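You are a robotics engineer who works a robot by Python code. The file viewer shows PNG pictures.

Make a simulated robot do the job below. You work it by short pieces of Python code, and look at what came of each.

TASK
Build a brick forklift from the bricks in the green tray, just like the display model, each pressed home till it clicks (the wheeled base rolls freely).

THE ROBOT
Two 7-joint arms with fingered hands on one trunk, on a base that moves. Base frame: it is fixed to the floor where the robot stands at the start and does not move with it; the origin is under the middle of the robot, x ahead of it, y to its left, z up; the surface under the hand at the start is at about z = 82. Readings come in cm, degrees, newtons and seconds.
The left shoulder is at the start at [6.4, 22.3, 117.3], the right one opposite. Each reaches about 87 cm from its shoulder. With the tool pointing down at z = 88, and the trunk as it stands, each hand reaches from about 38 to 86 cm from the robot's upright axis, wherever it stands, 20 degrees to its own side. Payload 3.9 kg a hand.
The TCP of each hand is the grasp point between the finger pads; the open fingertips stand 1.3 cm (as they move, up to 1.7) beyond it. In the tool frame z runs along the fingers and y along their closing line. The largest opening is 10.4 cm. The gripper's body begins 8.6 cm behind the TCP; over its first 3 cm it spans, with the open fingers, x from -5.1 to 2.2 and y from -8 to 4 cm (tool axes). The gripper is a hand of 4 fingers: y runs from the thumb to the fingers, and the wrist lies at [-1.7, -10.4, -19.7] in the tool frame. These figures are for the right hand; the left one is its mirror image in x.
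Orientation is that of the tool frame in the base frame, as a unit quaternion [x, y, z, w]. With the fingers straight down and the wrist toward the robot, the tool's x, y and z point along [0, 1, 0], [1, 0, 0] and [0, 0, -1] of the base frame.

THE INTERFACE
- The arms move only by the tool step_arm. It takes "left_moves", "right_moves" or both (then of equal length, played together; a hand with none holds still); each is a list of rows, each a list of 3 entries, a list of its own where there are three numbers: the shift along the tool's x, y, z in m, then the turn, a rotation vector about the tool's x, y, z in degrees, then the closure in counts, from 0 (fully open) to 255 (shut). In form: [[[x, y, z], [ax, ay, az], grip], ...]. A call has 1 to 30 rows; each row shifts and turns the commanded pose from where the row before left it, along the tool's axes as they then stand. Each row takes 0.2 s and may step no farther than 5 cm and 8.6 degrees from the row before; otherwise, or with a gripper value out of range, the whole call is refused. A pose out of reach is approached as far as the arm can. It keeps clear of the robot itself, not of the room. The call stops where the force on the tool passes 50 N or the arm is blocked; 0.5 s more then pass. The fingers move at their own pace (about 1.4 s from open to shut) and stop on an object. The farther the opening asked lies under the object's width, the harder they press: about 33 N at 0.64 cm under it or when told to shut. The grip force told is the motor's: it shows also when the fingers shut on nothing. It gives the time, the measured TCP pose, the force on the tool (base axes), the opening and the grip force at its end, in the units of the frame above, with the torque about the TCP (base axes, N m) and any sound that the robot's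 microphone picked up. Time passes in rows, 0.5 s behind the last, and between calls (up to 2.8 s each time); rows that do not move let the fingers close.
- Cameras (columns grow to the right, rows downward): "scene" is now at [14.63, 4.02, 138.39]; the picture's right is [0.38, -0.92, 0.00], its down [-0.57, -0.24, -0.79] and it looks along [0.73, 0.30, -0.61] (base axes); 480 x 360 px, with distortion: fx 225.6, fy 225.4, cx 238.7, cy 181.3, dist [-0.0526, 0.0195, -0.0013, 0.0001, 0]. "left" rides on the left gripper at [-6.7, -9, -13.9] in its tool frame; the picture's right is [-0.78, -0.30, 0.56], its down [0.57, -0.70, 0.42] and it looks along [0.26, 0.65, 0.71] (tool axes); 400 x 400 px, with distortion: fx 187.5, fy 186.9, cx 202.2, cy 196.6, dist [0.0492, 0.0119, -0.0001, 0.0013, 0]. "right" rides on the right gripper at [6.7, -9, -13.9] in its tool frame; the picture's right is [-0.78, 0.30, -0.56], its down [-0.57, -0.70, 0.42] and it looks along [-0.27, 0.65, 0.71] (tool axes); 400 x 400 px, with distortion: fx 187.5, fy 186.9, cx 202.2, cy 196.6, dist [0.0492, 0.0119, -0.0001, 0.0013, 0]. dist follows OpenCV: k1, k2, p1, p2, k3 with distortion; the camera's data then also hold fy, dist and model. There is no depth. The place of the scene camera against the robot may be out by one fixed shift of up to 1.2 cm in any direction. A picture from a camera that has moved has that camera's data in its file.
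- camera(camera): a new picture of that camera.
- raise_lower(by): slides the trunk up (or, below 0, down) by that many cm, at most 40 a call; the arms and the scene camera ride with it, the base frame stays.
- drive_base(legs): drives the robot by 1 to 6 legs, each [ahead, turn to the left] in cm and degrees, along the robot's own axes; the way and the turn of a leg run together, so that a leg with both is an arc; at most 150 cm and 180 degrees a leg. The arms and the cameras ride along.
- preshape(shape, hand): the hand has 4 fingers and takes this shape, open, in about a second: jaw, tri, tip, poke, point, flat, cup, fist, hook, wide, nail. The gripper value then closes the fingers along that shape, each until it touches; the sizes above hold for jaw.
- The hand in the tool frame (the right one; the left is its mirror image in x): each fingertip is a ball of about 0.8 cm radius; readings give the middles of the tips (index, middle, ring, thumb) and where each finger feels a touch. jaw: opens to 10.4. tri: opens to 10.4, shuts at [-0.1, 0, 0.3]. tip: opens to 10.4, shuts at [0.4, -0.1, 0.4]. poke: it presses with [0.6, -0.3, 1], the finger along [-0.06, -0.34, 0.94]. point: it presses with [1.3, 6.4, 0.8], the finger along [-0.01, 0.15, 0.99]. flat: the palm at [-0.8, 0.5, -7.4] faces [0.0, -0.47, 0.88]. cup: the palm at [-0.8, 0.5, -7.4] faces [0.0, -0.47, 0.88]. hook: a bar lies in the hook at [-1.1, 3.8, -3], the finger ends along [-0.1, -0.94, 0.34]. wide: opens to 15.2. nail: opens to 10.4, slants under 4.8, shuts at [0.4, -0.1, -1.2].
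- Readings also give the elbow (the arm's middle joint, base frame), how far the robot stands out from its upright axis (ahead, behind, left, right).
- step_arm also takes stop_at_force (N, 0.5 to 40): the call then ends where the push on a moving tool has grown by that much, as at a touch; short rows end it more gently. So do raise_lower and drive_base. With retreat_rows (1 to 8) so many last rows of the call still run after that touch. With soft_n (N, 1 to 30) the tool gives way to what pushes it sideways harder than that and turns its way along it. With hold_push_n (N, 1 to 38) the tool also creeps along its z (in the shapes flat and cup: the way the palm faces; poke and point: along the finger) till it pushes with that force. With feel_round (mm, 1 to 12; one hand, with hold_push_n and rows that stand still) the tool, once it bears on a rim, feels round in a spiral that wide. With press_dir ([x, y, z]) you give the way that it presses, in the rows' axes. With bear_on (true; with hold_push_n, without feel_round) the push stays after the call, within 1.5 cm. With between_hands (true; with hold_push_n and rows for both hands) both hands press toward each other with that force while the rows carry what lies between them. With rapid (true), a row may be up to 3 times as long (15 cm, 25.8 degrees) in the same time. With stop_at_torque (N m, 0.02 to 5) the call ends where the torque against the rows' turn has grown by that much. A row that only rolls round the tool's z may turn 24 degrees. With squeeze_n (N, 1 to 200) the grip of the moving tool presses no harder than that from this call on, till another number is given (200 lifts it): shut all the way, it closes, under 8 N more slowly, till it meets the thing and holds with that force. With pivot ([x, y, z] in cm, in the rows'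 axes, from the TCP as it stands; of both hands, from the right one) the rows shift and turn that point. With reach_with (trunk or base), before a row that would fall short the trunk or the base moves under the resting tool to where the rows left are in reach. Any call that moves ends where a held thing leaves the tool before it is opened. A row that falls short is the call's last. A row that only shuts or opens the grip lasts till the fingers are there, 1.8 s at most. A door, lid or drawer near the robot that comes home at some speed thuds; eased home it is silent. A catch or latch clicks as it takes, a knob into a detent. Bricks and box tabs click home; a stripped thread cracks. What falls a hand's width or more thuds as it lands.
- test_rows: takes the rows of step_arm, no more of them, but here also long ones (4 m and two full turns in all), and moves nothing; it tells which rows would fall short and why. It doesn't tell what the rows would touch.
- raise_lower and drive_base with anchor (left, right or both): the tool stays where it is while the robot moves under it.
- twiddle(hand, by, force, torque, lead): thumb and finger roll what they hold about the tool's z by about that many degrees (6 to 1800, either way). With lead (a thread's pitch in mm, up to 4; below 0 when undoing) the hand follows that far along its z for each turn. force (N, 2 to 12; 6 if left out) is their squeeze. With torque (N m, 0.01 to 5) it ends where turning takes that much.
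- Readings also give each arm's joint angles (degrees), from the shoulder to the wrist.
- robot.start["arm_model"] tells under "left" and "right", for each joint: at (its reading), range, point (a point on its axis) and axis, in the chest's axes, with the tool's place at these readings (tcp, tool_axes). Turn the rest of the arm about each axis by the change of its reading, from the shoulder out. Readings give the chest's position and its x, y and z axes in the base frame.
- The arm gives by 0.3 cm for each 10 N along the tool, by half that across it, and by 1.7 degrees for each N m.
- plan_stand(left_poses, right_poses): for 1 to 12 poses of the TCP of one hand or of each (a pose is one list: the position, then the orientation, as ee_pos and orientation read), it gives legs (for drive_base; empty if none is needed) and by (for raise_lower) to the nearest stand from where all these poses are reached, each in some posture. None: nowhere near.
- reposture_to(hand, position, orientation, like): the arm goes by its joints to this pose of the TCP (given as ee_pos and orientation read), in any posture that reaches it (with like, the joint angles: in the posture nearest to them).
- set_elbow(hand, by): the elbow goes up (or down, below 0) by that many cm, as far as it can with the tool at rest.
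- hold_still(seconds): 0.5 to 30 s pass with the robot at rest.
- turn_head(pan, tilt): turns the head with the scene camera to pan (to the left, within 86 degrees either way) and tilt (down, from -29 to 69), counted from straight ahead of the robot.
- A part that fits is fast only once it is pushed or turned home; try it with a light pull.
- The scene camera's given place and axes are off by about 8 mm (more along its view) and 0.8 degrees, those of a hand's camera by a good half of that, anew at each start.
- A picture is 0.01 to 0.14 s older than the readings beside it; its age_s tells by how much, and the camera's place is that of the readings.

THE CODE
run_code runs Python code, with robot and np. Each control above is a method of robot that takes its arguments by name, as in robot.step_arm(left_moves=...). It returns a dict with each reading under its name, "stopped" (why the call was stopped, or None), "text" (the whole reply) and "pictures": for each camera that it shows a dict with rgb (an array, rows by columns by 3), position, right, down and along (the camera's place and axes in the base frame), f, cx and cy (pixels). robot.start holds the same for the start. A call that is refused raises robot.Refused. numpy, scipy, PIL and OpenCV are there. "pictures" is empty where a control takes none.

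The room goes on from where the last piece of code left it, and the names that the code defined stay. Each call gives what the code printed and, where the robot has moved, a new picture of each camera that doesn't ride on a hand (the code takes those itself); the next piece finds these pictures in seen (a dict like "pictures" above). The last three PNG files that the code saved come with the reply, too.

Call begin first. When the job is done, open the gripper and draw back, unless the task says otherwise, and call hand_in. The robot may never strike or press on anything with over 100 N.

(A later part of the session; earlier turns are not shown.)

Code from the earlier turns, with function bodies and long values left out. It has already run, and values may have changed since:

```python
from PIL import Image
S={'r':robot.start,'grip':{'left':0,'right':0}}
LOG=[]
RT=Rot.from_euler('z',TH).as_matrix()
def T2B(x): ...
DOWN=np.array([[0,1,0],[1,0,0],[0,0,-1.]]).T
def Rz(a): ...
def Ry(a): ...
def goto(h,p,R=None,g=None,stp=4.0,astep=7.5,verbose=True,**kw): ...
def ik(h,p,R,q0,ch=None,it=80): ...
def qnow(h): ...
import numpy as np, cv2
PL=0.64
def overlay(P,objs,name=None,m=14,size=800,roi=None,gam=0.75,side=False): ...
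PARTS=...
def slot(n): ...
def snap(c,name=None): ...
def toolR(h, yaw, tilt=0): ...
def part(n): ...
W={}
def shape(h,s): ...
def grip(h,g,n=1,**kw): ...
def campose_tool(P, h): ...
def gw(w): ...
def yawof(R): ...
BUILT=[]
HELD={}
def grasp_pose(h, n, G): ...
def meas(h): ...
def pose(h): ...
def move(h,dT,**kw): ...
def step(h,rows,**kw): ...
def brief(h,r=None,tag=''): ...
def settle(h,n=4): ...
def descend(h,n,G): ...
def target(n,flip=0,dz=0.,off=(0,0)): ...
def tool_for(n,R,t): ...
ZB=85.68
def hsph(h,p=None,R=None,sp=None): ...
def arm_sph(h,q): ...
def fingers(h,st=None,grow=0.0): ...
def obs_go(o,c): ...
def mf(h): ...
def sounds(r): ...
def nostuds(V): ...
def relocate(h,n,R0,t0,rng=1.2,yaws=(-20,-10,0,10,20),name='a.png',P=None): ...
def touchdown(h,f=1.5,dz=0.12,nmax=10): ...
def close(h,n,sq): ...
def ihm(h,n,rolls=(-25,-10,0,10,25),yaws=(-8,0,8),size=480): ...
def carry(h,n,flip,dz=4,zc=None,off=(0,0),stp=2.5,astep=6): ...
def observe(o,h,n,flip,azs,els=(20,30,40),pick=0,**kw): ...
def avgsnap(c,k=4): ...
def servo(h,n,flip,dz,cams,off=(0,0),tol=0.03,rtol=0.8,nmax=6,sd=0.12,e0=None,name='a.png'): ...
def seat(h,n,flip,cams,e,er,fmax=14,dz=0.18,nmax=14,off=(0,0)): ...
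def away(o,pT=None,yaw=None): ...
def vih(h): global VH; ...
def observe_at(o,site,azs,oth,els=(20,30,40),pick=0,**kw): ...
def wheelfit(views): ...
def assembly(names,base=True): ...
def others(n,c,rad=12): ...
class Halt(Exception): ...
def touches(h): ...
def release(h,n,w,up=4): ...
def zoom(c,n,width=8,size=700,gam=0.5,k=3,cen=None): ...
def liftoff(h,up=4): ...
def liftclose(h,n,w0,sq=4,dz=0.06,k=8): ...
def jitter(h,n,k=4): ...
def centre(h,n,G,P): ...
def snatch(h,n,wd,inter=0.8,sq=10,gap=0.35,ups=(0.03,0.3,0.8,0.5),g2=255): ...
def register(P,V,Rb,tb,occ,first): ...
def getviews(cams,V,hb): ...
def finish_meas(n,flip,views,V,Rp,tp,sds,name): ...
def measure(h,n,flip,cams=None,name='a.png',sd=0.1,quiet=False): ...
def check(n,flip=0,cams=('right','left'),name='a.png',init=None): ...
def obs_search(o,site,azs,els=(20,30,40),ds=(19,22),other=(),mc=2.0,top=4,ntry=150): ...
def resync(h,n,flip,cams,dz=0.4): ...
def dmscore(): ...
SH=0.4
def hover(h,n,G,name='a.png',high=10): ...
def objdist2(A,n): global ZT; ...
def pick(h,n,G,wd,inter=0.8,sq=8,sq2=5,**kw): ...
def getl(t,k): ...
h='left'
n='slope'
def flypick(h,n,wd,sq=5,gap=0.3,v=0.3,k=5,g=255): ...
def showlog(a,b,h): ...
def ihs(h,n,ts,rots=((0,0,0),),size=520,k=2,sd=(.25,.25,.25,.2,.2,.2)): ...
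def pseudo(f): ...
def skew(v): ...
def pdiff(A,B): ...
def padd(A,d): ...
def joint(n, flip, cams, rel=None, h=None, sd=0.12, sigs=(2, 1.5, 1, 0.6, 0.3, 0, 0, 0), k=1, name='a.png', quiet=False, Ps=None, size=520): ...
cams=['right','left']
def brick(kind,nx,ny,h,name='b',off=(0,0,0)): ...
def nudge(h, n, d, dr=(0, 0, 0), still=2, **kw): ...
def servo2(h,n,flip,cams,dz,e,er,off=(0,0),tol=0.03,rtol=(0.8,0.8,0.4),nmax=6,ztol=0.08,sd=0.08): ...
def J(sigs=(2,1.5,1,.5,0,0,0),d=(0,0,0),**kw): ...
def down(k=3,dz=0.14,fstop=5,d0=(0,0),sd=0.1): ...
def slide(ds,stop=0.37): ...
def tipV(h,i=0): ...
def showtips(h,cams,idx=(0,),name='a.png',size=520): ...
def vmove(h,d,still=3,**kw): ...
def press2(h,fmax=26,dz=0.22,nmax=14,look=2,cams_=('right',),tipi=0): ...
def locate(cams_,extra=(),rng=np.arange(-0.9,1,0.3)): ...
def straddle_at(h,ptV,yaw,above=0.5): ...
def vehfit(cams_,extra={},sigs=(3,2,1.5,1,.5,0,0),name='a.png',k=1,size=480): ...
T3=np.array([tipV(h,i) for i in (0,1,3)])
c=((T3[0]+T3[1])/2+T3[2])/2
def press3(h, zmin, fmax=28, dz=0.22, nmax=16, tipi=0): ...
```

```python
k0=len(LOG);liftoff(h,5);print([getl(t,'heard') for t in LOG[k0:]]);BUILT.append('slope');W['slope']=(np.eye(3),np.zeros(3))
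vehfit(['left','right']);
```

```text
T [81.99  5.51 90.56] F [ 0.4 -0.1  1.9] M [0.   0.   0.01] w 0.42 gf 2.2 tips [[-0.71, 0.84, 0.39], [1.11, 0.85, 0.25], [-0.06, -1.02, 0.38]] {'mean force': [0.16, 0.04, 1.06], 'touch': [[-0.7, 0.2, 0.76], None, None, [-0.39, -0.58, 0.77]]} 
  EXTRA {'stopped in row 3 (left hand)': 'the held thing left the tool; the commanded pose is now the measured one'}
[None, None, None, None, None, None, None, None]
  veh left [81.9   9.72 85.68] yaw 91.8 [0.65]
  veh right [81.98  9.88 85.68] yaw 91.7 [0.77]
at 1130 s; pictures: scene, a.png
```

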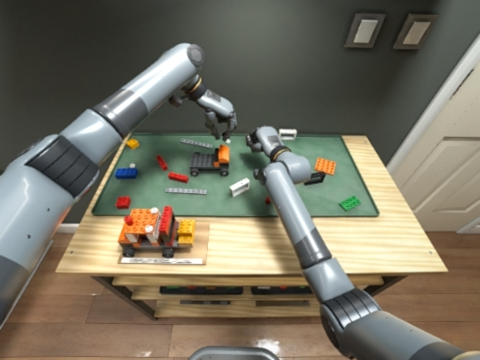

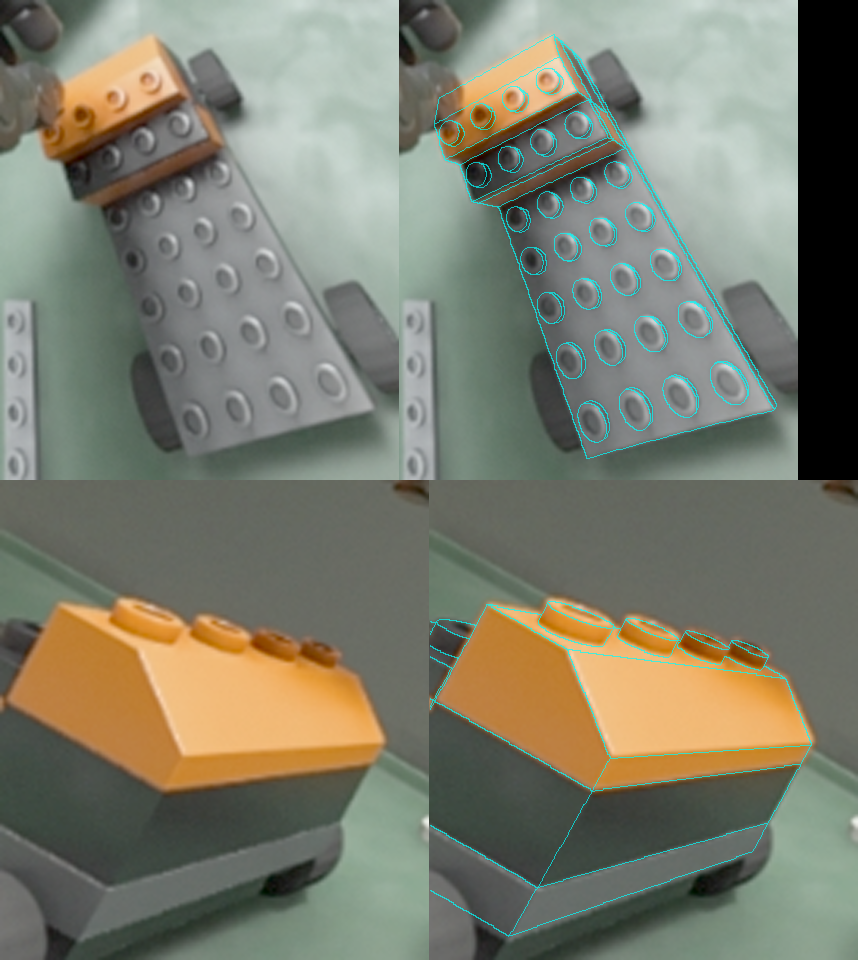

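```python
away('left',[78,30,100],-60)
h='right';n='blue';flip=180
goto(h,pose(h)[0]+T2B([0,-3,6]),verbose=False,stop_at_force=5)
goto(h,T2B([80,-10,99]),toolR(h,30),verbose=False);print(qnow(h))
shape(h,'tip');grip(h,gw(2.4));settle(h,3);brief(h)
def tiltm(dyaw,M): return DOWN.T@Rz(-dyaw)@M@Rz(dyaw)@DOWN
def placeclear(h,n,G,flip,dz=0.0):
    sv=W[n];W[n]=target(n,flip,dz);p,R=grasp_pose(h,n,G);W[n]=sv;sp=hsph(h,p,R);Rb,tb=W['base'];L=(sp[:,:3]-tb)@Rb;out={}
    bx={'base':(np.array([-6.4,-3.2,-1]),np.array([6.4,3.2,.4]))}
    for b in BUILT:
        k,nx,ny,hh_=PARTS[b][:4];s=slot(b);bx[b]=(s-[nx*.8*(k!='slope'),ny*.8,0],s+[nx*.8,ny*.8,hh_*PL]);bx[b+'_s']=(s-[(nx*.8 if k!='slope' else 0)-.32,ny*.8-.32,0],s+[nx*.8-.32,ny*.8-.32,hh_*PL+SH])
    for b,(lo,hi) in bx.items():
        d=np.linalg.norm(np.maximum(np.maximum(lo-L,L-hi),0),axis=1)-sp[:,3];i=d.argmin();out[b]=(round(float(d[i]),2),int(i))
    q,e_,m=ik(h,p,R,qnow(h));print(sorted(out.items(),key=lambda kv:kv[1])[:4],'ik',round(e_,2),round(m),'yaw %.0f'%yawof(R@DOWN.T))
for a in (0,-10,-18,-25):
    G=dict(dyaw=78,pt=(-0.15,0,1.3),tp=(0.42,-0.1,0.35),w=4.8,hov=3.2,tilt=tiltm(78,Ry(a)));print(a,end=' ');placeclear(h,n,G,flip)
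```

```text
[ 46.2  27.1 -23.5  94.5  41.3 -84.9  11.1]
 T [79.88 -9.93 99.02] F [ 0.  -0.4  0.5] M [ 0.01 -0.   -0.01] w 2.37 gf 0.2 tips [[0.81, 1.9, 0.46], [-1.12, -0.39, -4.62], [0.05, -2.07, 0.25]] {'mean force': [0.1, -0.17, 0.02]} 
0 [('k14', (-0.11, 2)), ('base', (-0.06, 0)), ('o14a', (-0.02, 1)), ('slope_s', (0.07, 21))] ik 0.0 28 yaw -10
-10 [('base', (-0.05, 0)), ('o14a', (0.05, 0)), ('k14', (0.08, 1)), ('o14a_s', (0.37, 0))] ik 0.0 23 yaw -10
-18 [('base', (-0.04, 0)), ('o14a', (0.03, 0)), ('k14', (0.15, 1)), ('o14a_s', (0.35, 0))] ik 0.0 17 yaw -10
-25 [('base', (-0.04, 0)), ('o14a', (0.02, 0)), ('k14', (0.22, 1)), ('o14a_s', (0.34, 0))] ik 0.0 9 yaw -9
at 1142 s; pictures: scene
```

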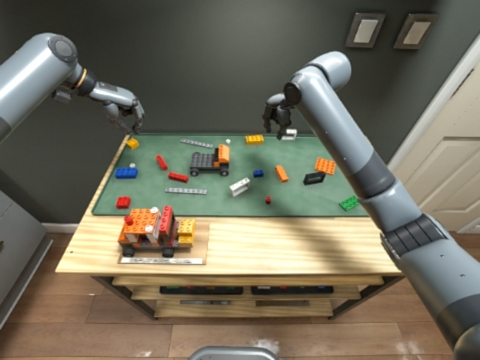

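```python
G=dict(dyaw=78,pt=(-0.2,0,1.17),tp=(0.42,-0.1,0.35),w=4.7,hov=3.2,tilt=tiltm(78,Ry(-14)))
P=hover(h,n,G,high=6)
Pa=descend(h,n,G);print(mf(h));centre(h,n,G,Pa)
Image.fromarray(overlay(snap(h),[(part(n),*W[n])],m=30,size=600,gam=0.6,side=True)).save('b.png')
```

```text
hover [78.24 -6.34 84.11] yaw 88 [ 45.  33. -39.  81.  77. -63. -57.] 0.0 52 other arm 27.8 forearm (np.float64(11.159341670271004), 'kwin')
refit blue [77.98 -6.52 82.5 ] yaw 9.2 moved [-0.14 -0.15  0.  ] -0.9 [0.65]
  clearance at grasp (np.float64(0.2686270138394917), 'floor') excl. floor (1.17, 'o14b') x range low 76.3 78.9 y -10.9 -2.2
 T [78.13 -6.43 84.01] F [-0.5 -0.5  0.6] M [-0.03  0.01  0.  ] w 4.66 gf 0.1 tips [[1.05, 3.0, 0.41], [-1.12, -0.39, -4.62], [-0.02, -3.16, 0.21]] {'mean force': [0.53, -0.05, -0.16]} 
in tool [ 0.37 -0.1   0.25] want (0.42, -0.1, 0.35) dyaw -0.5 [0.63]
[ 0.48 -0.23 -0.16]
at 1154 s; pictures: scene, a.png, b.png
```

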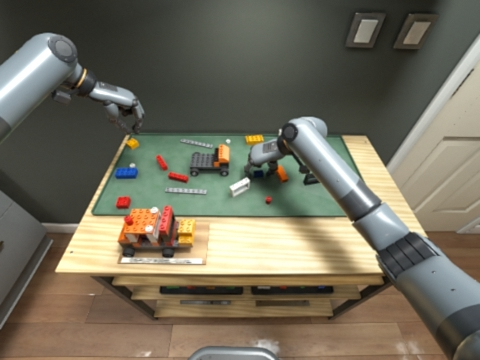

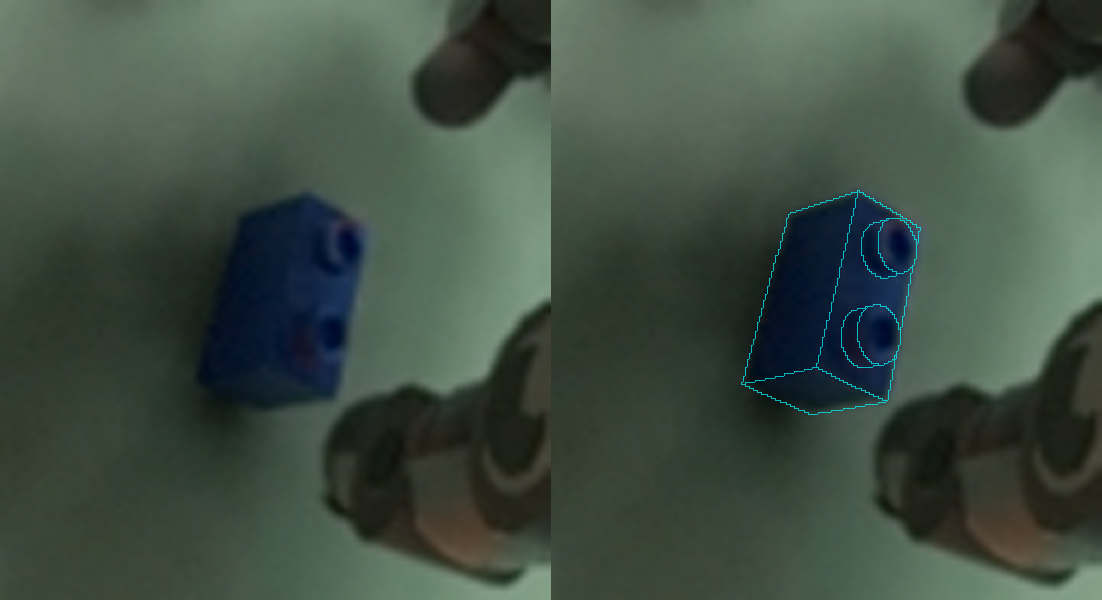

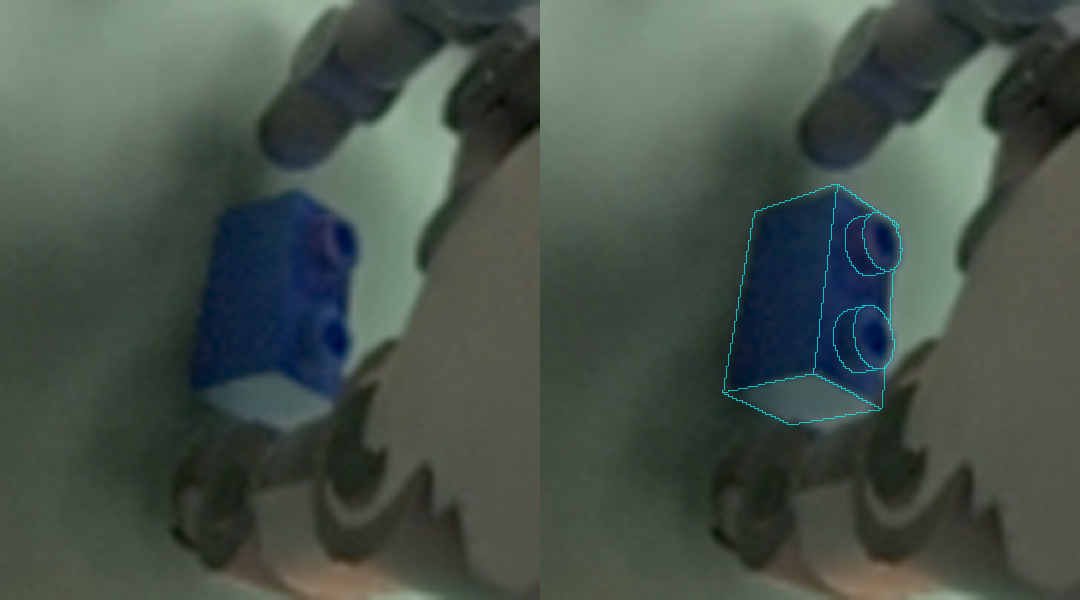

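```python
def grab(h,n,wd,sq=10,sq2=None,up=(0.8,0.8)):
    Pa=snap(h);p,R=campose_tool(Pa,h);HELD[n]=(h,R.T@W[n][0],R.T@(W[n][1]-p));z0=meas(h)[0][2];R=pose(h)[1]
    tiny=[(R.T@[0,0,0.0002]).tolist(),[0,0,0],255]
    r=step(h,[tiny],squeeze_n=sq);brief(h,r,'  shut')
    if r[h+'_grasp_force']<0.6*sq and r[h+'_ee_pos'][2]<z0+0.45: r=step(h,[tiny],squeeze_n=sq);brief(h,r,'  shut')
    r=step(h,[[(R.T@[0,0,u/100]).tolist(),[0,0,0],255] for u in up],squeeze_n=sq);brief(h,r,'  lift')
    ft=r[h+'_fingertips']
    if len(touches(h))<2 or ft[0][1]-ft[3][1]<wd-0.5:
        print('  MISSED?');return False
    grip(h,255,squeeze_n=sq2 or sq);settle(h,2);brief(h,tag='  held');return True
ok=grab(h,n,3.2,10,8)
t0_=HELD[n][2]
Image.fromarray(ihs(h,n,[t0_+[0,0,0.1],t0_+[0,-0.25,0.2],t0_+[0,0,0.45]])).save('a.png')
```

```text
shut T [78.05 -6.47 84.24] F [-2.9  0.   5.5] M [0.08 0.08 0.  ] w 1.51 gf 6.1 tips [[0.79, 1.79, 0.46], [-1.12, -0.39, -4.62], [-0.14, -2.03, 0.48]] {} 
  lift T [78.05 -6.55 85.8 ] F [0.5 0.2 0.5] M [ 0.   -0.02 -0.04] w 1.56 gf 10.0 tips [[0.79, 1.68, 0.45], [-1.2, -0.33, -5.38], [-0.12, -1.78, 0.31]] {'touch': [[0.79, 1.45, 0.6], None, None, [-0.1, -1.56, 0.29]]} 
  held T [78.07 -6.55 85.8 ] F [ 0.5 -0.8 -0.4] M [-0.02  0.02  0.01] w 1.46 gf 8.0 tips [[0.79, 1.68, 0.45], [-1.04, -0.25, -5.8], [-0.09, -1.79, 0.34]] {'mean force': [-0.1, -0.21, -0.38], 'touch': [[0.74, 1.51, 0.52], None, None, [-0.11, -1.58, 0.25]]} 
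  ih 0.69 [0.14 0.13 1.91] [ 3.6 -1.1 -1.3] z 83.76
  ih 0.69 [0.11 0.19 1.99] [ 3.9 -0.9 -0.8] z 83.69
  ih 0.68 [0.15 0.07 1.82] [ 1.6 -3.2 -2.2] z 83.84
at 1157 s; pictures: scene, a.png
```

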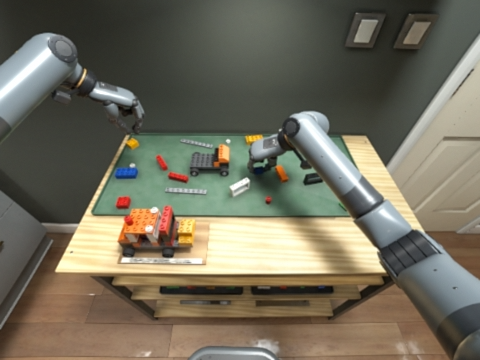

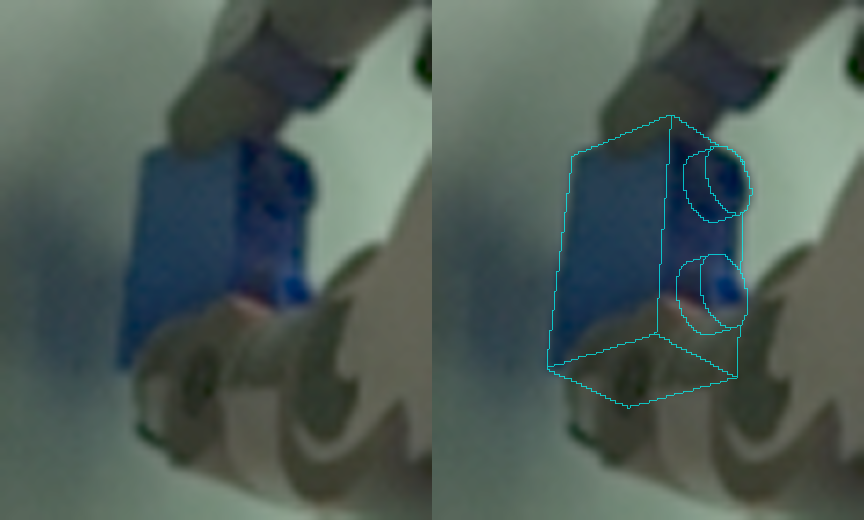

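```python
HELD[n]=(h,HELD[n][1],np.array([0.25,-0.05,1.7]))
move(h,[0,0,3],verbose=False)
carry(h,n,flip,dz=3.5,zc=94,off=(0.8,0))
O=observe('left',h,n,flip,azs=(150,135,120),els=(20,30),ds=(16,19),mc=1.6)
cams=['left','right'];vehfit(cams,name=None)
e,er=joint(n,flip,cams,h=h,sd=0.3,sigs=(3,3,2,2,1.5,1,.6,.3,0,0))
```

```text
carry to [81.77  9.87 90.89] yaw -10 [ 71.  -3. -62.  48.  16. -84.  72.] 0.0 20
  to other arm 3.7
 T [81.73  9.96 91.03] F [-0.4  1.   0.9] M [-0.02 -0.02  0.02] w 1.42 gf 8.0 tips [[0.83, 1.68, 0.5], [-1.04, -0.25, -5.8], [-0.09, -1.79, 0.34]] {'mean force': [-0.31, -0.14, -0.05], 'touch': [[0.77, 1.48, 0.5], None, None, [-0.02, -1.65, 0.33]]} 
none of 0 {}
Traceback (most recent call last):
  File "code153", line 4, in <module>
    O=observe('left',h,n,flip,azs=(150,135,120),els=(20,30),ds=(16,19),mc=1.6)
  File "code61", line 16, in observe
    assert O
           ^
AssertionError
at 1167 s; pictures: scene
```

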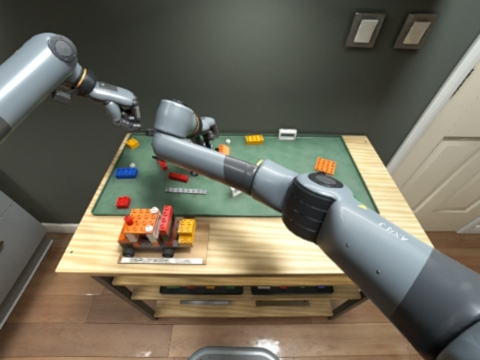

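```python
vehfit(['right'],name=None)
e,er=joint(n,flip,['right'],h=h,sd=0.2,sigs=(3,2,1.5,1,.6,.3,0,0),size=640)
site=target(n)[1]+[0,0,1];oth=[]
for dz in (0,4):
    p,R=tool_for(n,*target(n,flip,dz));oth.append(np.r_[hsph(h,p,R),arm_sph(h,ik(h,p,R,qnow(h))[0])])
for azs in ((40,55,70),(85,100),(115,130,145),(160,175)):
    print(azs);O=obs_search('left',site,azs,(12,20,30),ds=(19,22,25),other=oth,mc=1.5,top=3,ntry=200)
```

```text
veh right [81.92  9.87 85.68] yaw 92.0 [0.64]
  err [0.82 0.13 3.58] rot [-0.4 -0.1 -1.3] sd [0.1  0.11 0.11] | veh [-0.08 -0.07] ih [ 0.24 -0.09  1.7 ] chg [-0.01 -0.04  0.  ] sc [[0.65, 0.63]]
(40, 55, 70)
none of 170 {'ik': 170}
(85, 100)
[92.6 17.4 85.1] (100, 12, 19, 0.1, -0.62) hand 3.2 obj 1.7 [  61.   23.  -16.   30.   89.  -58. -109.] 28
[92.4 19.2 89.6] (100, 20, 22, 0.5, -0.45) hand 5.3 obj 5.8 [  66.   24.   -3.   21.   90.  -66. -106.] 19
[92.5 19.7 88.8] (100, 12, 22, 0.1, -0.62) hand 4.5 obj 3.8 [  48.   30.  -16.   54.   91.  -54. -113.] 52
(115, 130, 145)
[89.  22.1 87.8] (115, 20, 22, 0.5, -0.45) hand 2.7 obj 4.6 [ 40.  38. -21.  68.  88. -44. -61.] 61
[88.5 22.7 86.4] (115, 20, 22, 0.1, -0.62) hand 2.7 obj 3.0 [ 45.  43. -36.  73.  76. -44. -62.] 66
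[89.1 22.4 86.8] (115, 12, 22, 0.1, -0.62) hand 2.6 obj 2.9 [ 39.  43. -31.  76.  81. -36. -74.] 66
(160, 175)
none of 0 {}
at 1167 s; pictures: a.png
```

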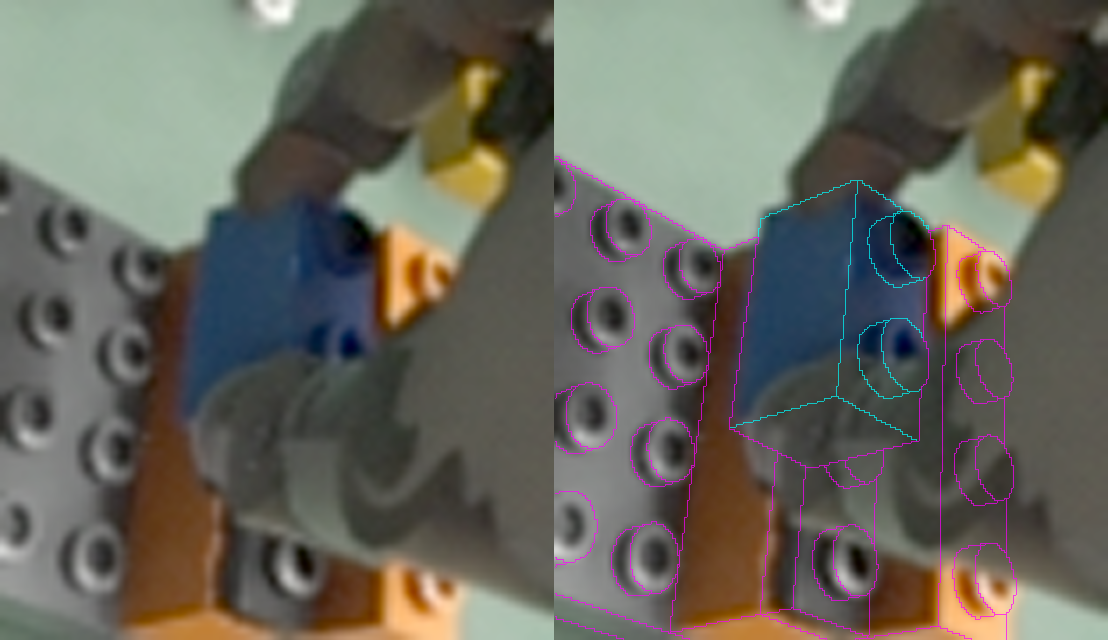

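```python
O=obs_search('left',site,(108,115),(20,26),ds=(19,22),other=oth,mc=1.8,top=3,ntry=200)
obs_go('left',O[0])
cams=['left','right'];vehfit(cams,name=None)
e,er=joint(n,flip,cams,h=h,sd=0.3,sigs=(3,3,2,2,1.5,1,.6,.3,0,0))
```

```text
[90.  21.5 86.3] (108, 20, 22, 0.5, -0.45) hand 3.8 obj 3.8 [ 50.  31. -16.  47.  91. -56. -71.] 45
[90.8 20.7 89.2] (108, 20, 22, 0.5, -0.45) hand 3.8 obj 5.3 [ 46.  32. -14.  56.  92. -53. -81.] 54
[88.8 17.7 89.1] (108, 20, 22, 0.4, -0.2) hand 3.6 obj 4.1 [ 52.  27.  -8.  43.  96. -67. -89.] 41
obs [90.03 21.53 86.32] elbow [ 45.47  33.87 105.93]
  veh left [81.91  9.79 85.68] yaw 92.2 [0.64]
  veh right [81.92  9.87 85.68] yaw 92.1 [0.64]
  err [0.76 0.02 3.53] rot [-1.4 -0.9 -1.6] sd [0.03 0.02 0.01] | veh [-0.09 -0.01] ih [0.23 0.02 1.78] chg [-0.01  0.11  0.07] sc [[0.64, 0.74], [0.66, 0.64]]
at 1175 s; pictures: scene, a.png
```

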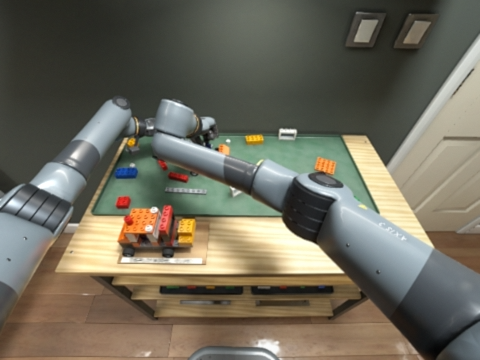

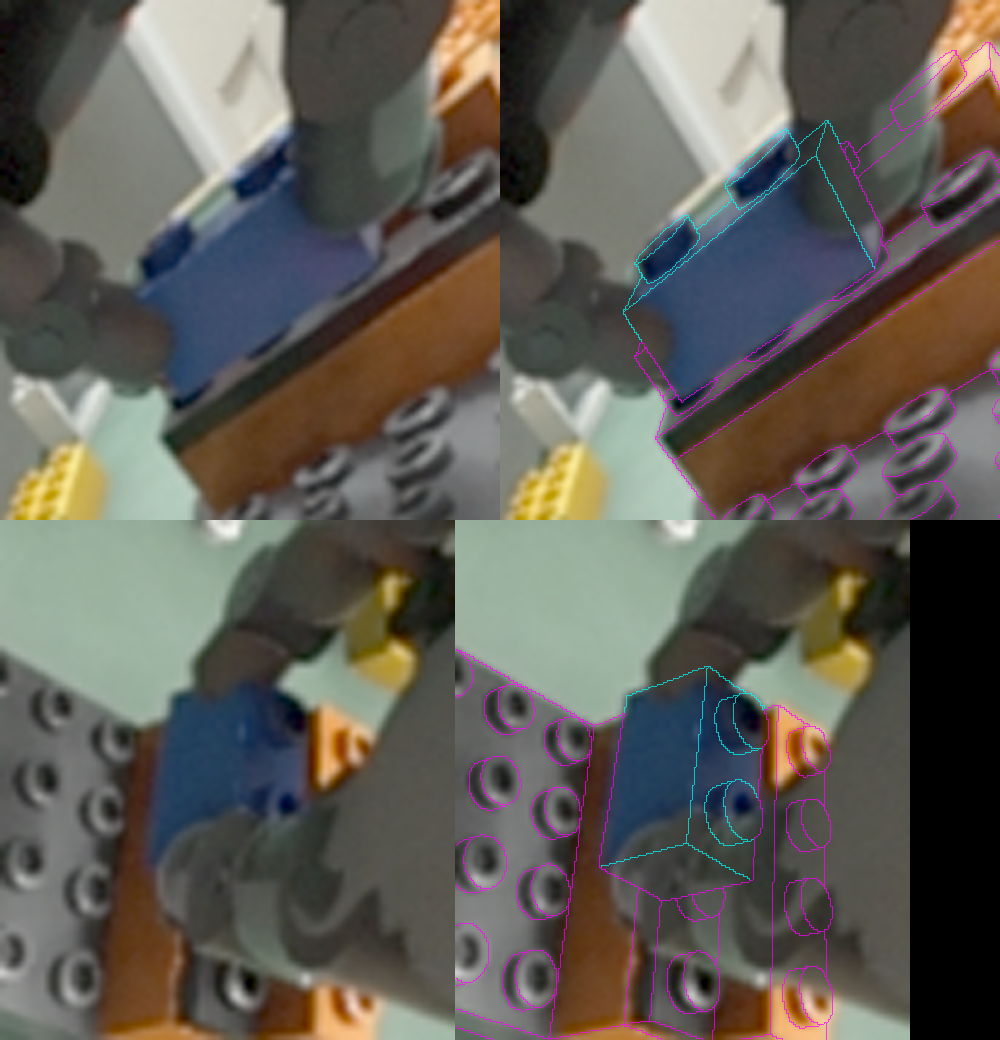

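```python
e,er=servo2(h,n,flip,cams,1.4,e,er,off=(0.4,0),tol=0.1,nmax=2,ztol=0.2,rtol=(1.2,1.5,1.0))
e,er=servo2(h,n,flip,cams,0.65,e,er,off=(0.25,0),tol=0.06,nmax=3,rtol=(1.2,1.5,1.0))
```

```text
err [0.39 0.05 1.52] rot [-0.5  0.8  0.7] sd [0.03 0.02 0.01] | veh [0.04 0.01] ih [ 0.21 -0.03  1.73] chg [-0.01 -0.05 -0.05] sc [[0.67, 0.73], [0.69, 0.62]]
  err [0.27 0.   0.75] rot [-1.   1.6  2. ] sd [0.04 0.02 0.02] | veh [-0.02 -0.  ] ih [ 0.22 -0.02  1.69] chg [ 0.    0.01 -0.03] sc [[0.66, 0.71], [0.68, 0.64]]
  err [0.21 0.02 0.62] rot [ 0.1 -0.2  0.6] sd [0.04 0.02 0.01] | veh [0.01 0.  ] ih [ 0.21 -0.    1.72] chg [-0.01  0.02  0.02] sc [[0.66, 0.7], [0.68, 0.66]]
at 1178 s; pictures: scene, a.png
```

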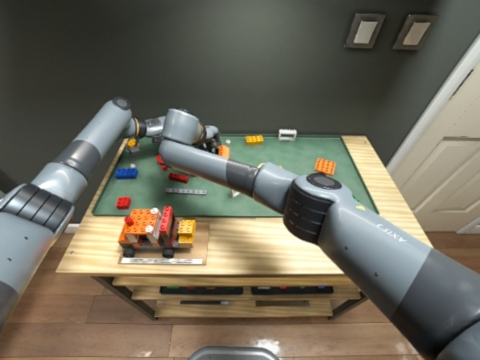

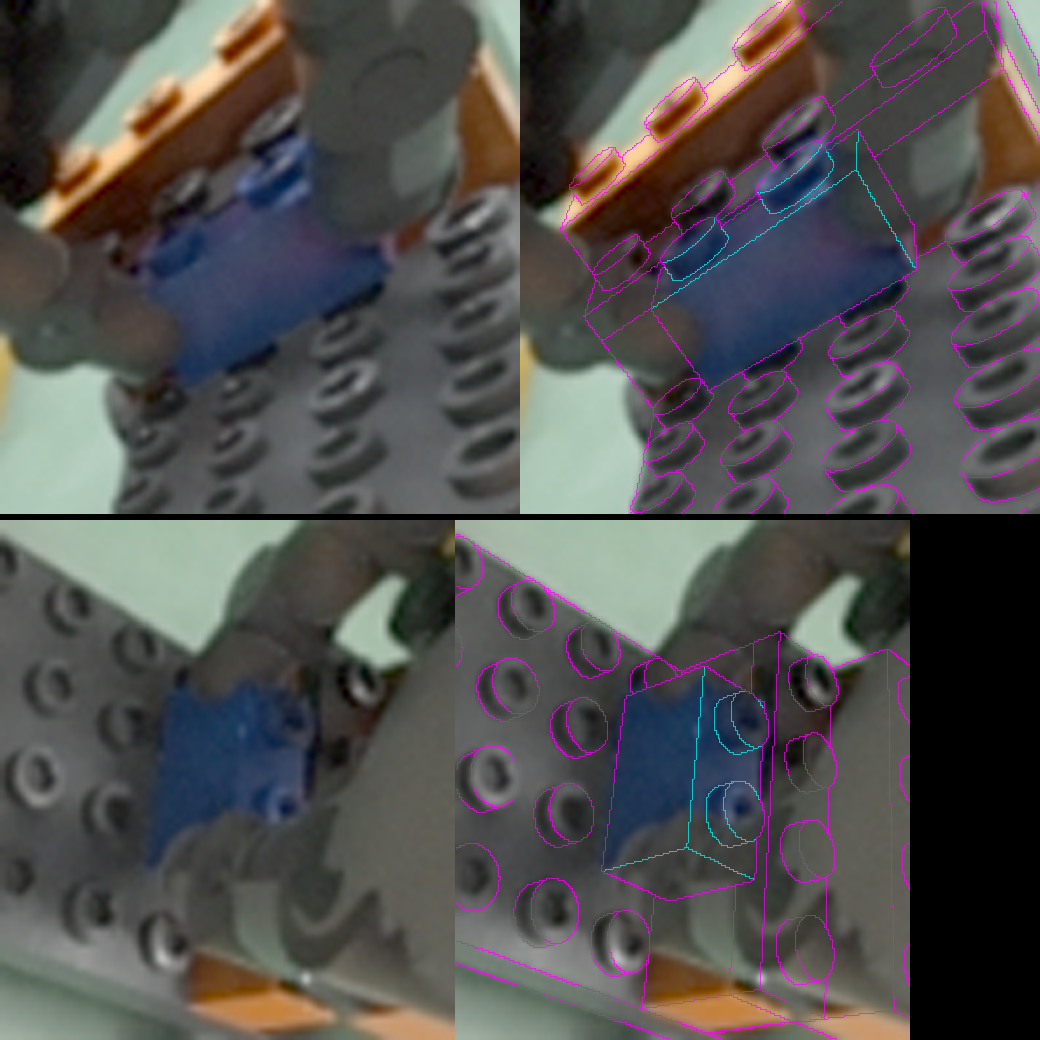

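```python
for i in range(4):
    d=[-0.12,-e[1]*0.7,(0.53-e[2])*0.7];nudge(h,n,d,still=4);print(mf(h).round(1),end='');e0=e;e,er=J(sigs=(1.2,.6,0,0,0),d=d,name=None)
    if e0[0]-e[0]<0.05 and e[0]<0.12: break
e,er=down(4,0.12,2.5,d0=(0,-e[1]*0.7))
```

```text
[ 0.2 -0.2  0.2]  err [0.12 0.06 0.63] rot [-0.2  0.3  2.6] sd [0.04 0.03 0.02] | veh [ 0.01 -0.  ] ih [ 0.18 -0.07  1.66] chg [-0.03 -0.06 -0.06] sc [[0.65, 0.69], [0.69, 0.65]]
[ 0.1 -0.3 -0. ]  err [0.08 0.01 0.58] rot [-0.3  0.1  3.1] sd [0.04 0.02 0.02] | veh [-0.08  0.  ] ih [ 0.2  -0.07  1.65] chg [ 0.01 -0.01 -0.  ] sc [[0.65, 0.65], [0.69, 0.64]]
 F [ 0.2 -0.2  0.7] w 1.43 touch z [0.43, 0.38]   err [0.19 0.05 0.48] rot [0.1 0.6 3.3] sd [0.04 0.03 0.02] | veh [-0.05 -0.  ] ih [ 0.18 -0.13  1.63] chg [-0.02 -0.05 -0.02] sc [[0.65, 0.63], [0.7, 0.61]]
 F [-0.1 -0.1  1.4] w 1.43 touch z [0.55, 0.33]   err [ 0.19 -0.    0.45] rot [-0.2  3.1  2.6] sd [0.04 0.03 0.02] | veh [-0.15  0.  ] ih [ 0.18 -0.08  1.61] chg [-0.    0.05 -0.03] sc [[0.65, 0.58], [0.69, 0.61]]
 F [0.  0.1 3. ] w 1.47 touch z [0.47, 0.43]   err [ 0.23 -0.01  0.43] rot [-0.2  5.5  2.4] sd [0.04 0.03 0.02] | veh [-0.01 -0.  ] ih [ 0.15 -0.05  1.57] chg [-0.03  0.03 -0.04] sc [[0.63, 0.59], [0.7, 0.58]]
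at 1184 s; pictures: scene, a.png
```

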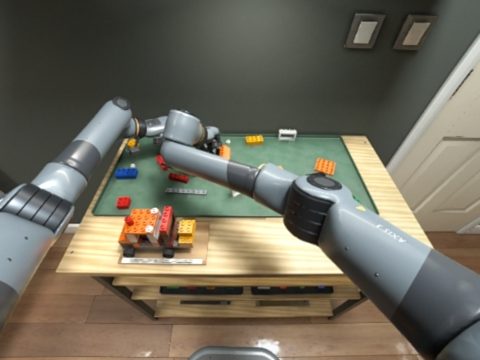

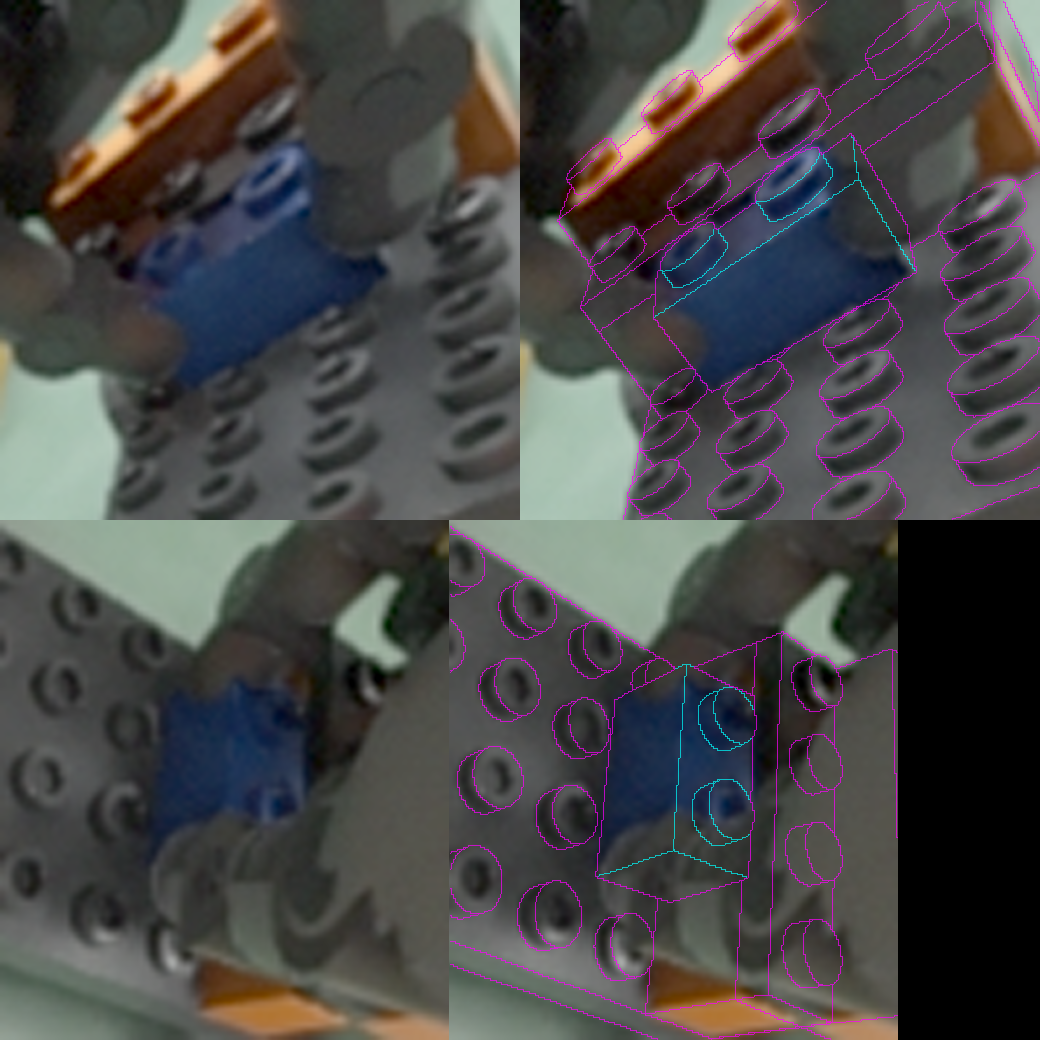

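```python
nudge(h,n,[0.05,0,0.4],still=4);print(mf(h).round(1),end='');e,er=J(d=[0,0,0.15])
def fingV(h):
    # finger spheres in the vehicle frame, by way of the held part's measured place
    _,Rt,tt=HELD[n];Rr,tr=S['rel'];sp=fingers(h);return np.c_[(sp[:,:3]-tt)@Rt@Rr.T+tr,sp[:,3]]
F_=fingV(h)
for i,s in enumerate(F_):
    if s[2]<4.3: print(i,s.round(2),'gap to wall plane %.2f'%(s[0]-s[3]+1.6))
Image.fromarray(zoom('left',n,width=10,size=800,k=4,gam=0.45,cen=target(n)[1]+[0,0,1.8])).save('b.png')
```

```text
[-0.1 -0.1  0.2]  err [ 0.11 -0.03  0.57] rot [-0.4  2.4  2.1] sd [0.05 0.03 0.02] | veh [0.18 0.  ] ih [ 0.19 -0.05  1.69] chg [ 0.05 -0.    0.12] sc [[0.66, 0.67], [0.67, 0.62]]
0 [-0.18 -1.68  1.77  0.85] gap to wall plane 0.57
1 [-0.1  -2.07  2.43  0.88] gap to wall plane 0.61
2 [-0.02 -2.46  3.08  0.92] gap to wall plane 0.66
3 [-0.02 -2.46  3.08  0.92] gap to wall plane 0.66
4 [ 0.11 -2.68  3.77  0.95] gap to wall plane 0.76
40 [-0.28  1.84  1.75  0.85] gap to wall plane 0.47
41 [-0.05  2.24  2.38  0.9 ] gap to wall plane 0.65
42 [0.18 2.65 3.02 0.95] gap to wall plane 0.83
43 [0.41 3.06 3.66 1.  ] gap to wall plane 1.01
44 [0.41 3.06 3.66 1.  ] gap to wall plane 1.01
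at 1185 s; pictures: scene, a.png, b.png
```

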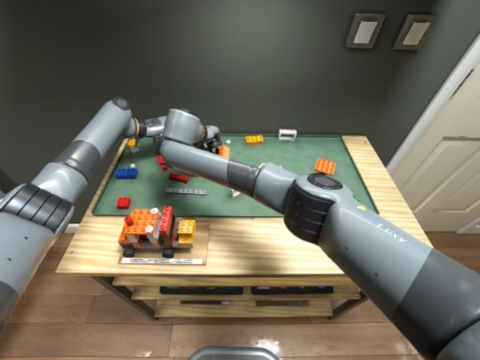

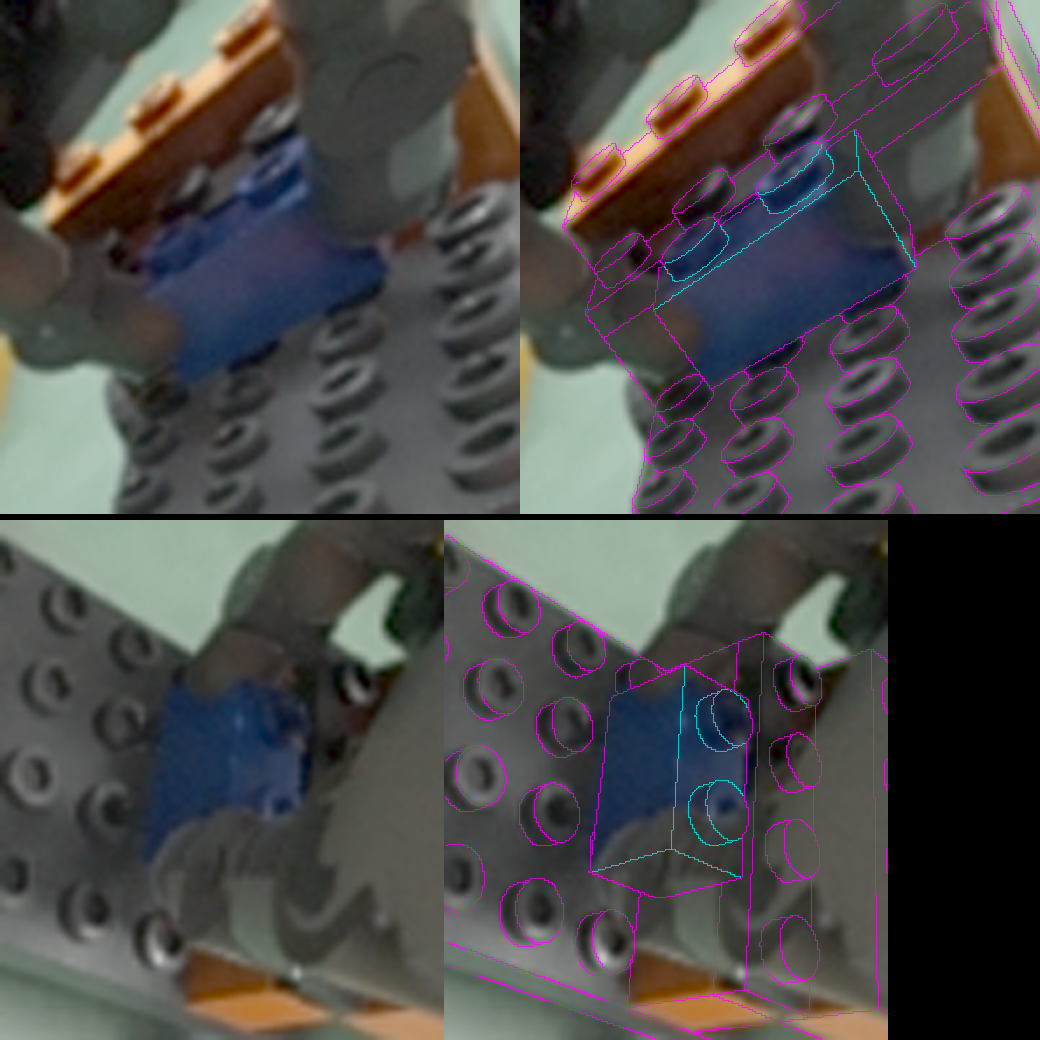

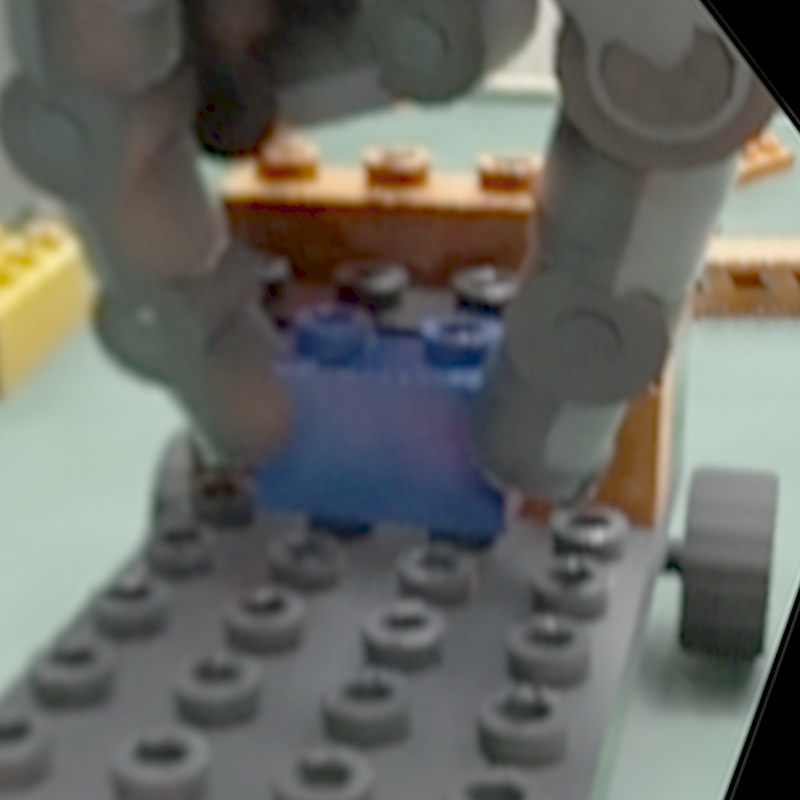

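```python
nudge(h,n,[0.08,0.02,0.0],[0,-2.4,-2.0],still=4);print(mf(h).round(1),end='');e,er=J(k=2,name=None)
for i in range(3):
    d=[-0.13,-e[1]*0.7,(0.5-e[2])*0.7];nudge(h,n,d,still=4);print(mf(h).round(1),end='');e0=e;e,er=J(sigs=(1.2,.6,0,0,0),k=2,name=None)
    if e0[0]-e[0]<0.05: break
e,er=down(3,0.09,0.7,d0=(0,-e[1]*0.7))
```

```text
[ 0.1 -0.1 -0.2]  err [0.24 0.04 0.53] rot [-0.2 -2.5 -0.4] sd [0.04 0.03 0.02] | veh [0.01 0.  ] ih [ 0.2  -0.07  1.66] chg [ 0.01 -0.02 -0.03] sc [[0.66, 0.68], [0.68, 0.65]]
[ 0.  -0.1  0.2]  err [ 0.14 -0.    0.5 ] rot [-0.7 -2.8 -0.8] sd [0.05 0.03 0.02] | veh [ 0.07 -0.  ] ih [ 0.28 -0.06  1.66] chg [ 0.08  0.01 -0.  ] sc [[0.66, 0.67], [0.67, 0.63]]
[ 0.  -0.1 -0.2]  err [ 0.1  -0.02  0.53] rot [-0.4 -3.6 -0.2] sd [0.04 0.02 0.02] | veh [-0.1  0. ] ih [ 0.27 -0.06  1.65] chg [-0.02 -0.   -0.01] sc [[0.66, 0.68], [0.68, 0.65]]
 F [0.1 0.2 0.1] w 1.34 touch z [0.53, 0.34]   err [ 0.15 -0.04  0.51] rot [-0.4 -4.6 -0. ] sd [0.05 0.03 0.02] | veh [-0.01  0.  ] ih [ 0.29 -0.08  1.64] chg [ 0.02 -0.01 -0.01] sc [[0.66, 0.67], [0.67, 0.64]]
 F [ 0.4 -0.2  1.2] w 1.34 touch z [0.47, 0.42]   err [ 0.18 -0.05  0.48] rot [-0.4 -3.2 -0.2] sd [0.05 0.02 0.02] | veh [-0.05 -0.  ] ih [ 0.25 -0.06  1.62] chg [-0.05  0.02 -0.02] sc [[0.65, 0.63], [0.68, 0.61]]
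at 1191 s; pictures: scene, a.png
```

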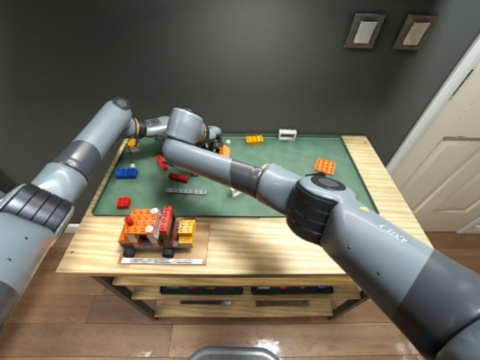

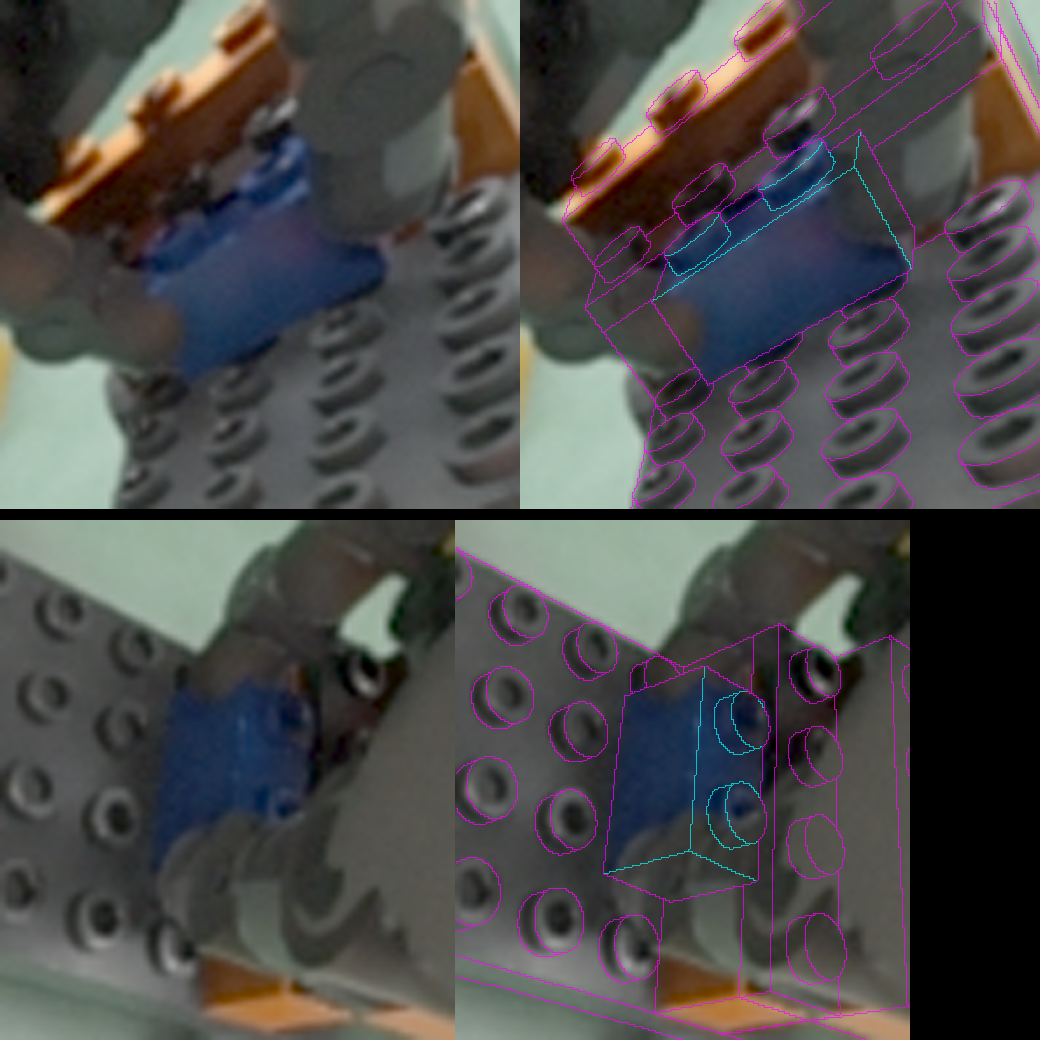

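```python
nudge(h,n,[0.08,0.04,0.22],[0.3,3.6,0],still=4);print(mf(h).round(1),end='');e,er=J(k=2,name=None,d=[0,0,0.1])
def glide(h,d,k=6,still=4):
    R=pose(h)[1];g=S['grip'][h];v=R.T@(W['base'][0]@np.array(d,float))/100/k
    return step(h,[[v.tolist(),[0,0,0],g]]*k+[[[0,0,0],[0,0,0],g]]*still)
r=glide(h,[-e[0]-0.05,-e[1]*0.8,0.55-e[2]]);print(mf(h).round(1),end='');e,er=J(k=2,name=None,d=[-0.1,0,0])
r=glide(h,[-0.25,-e[1]*0.8,0.32-e[2]]);print(mf(h).round(1),end='');e,er=J(k=2,d=[0,0,-0.1])
```

```text
[ 0.1 -0.1  0.1]  err [0.16 0.05 0.59] rot [ 0.1  1.4 -1.5] sd [0.05 0.03 0.02] | veh [0.04 0.01] ih [ 0.29 -0.1   1.64] chg [ 0.04 -0.04  0.02] sc [[0.66, 0.68], [0.67, 0.58]]
[ 0.2 -0.2  0.2]  err [-0.01 -0.    0.51] rot [ 0.   1.4 -0.6] sd [0.04 0.03 0.02] | veh [ 0.02 -0.  ] ih [ 0.26 -0.1   1.65] chg [-0.03 -0.    0.01] sc [[0.66, 0.68], [0.68, 0.63]]
[-0.6 -0.1  0.5]  err [-0.02  0.11  0.37] rot [ 1.7  2.1 -0.5] sd [0.05 0.03 0.02] | veh [-0.36 -0.01] ih [ 0.2  -0.17  1.64] chg [-0.06 -0.06 -0.01] sc [[0.64, 0.59], [0.68, 0.62]]
at 1197 s; pictures: scene, a.png
```

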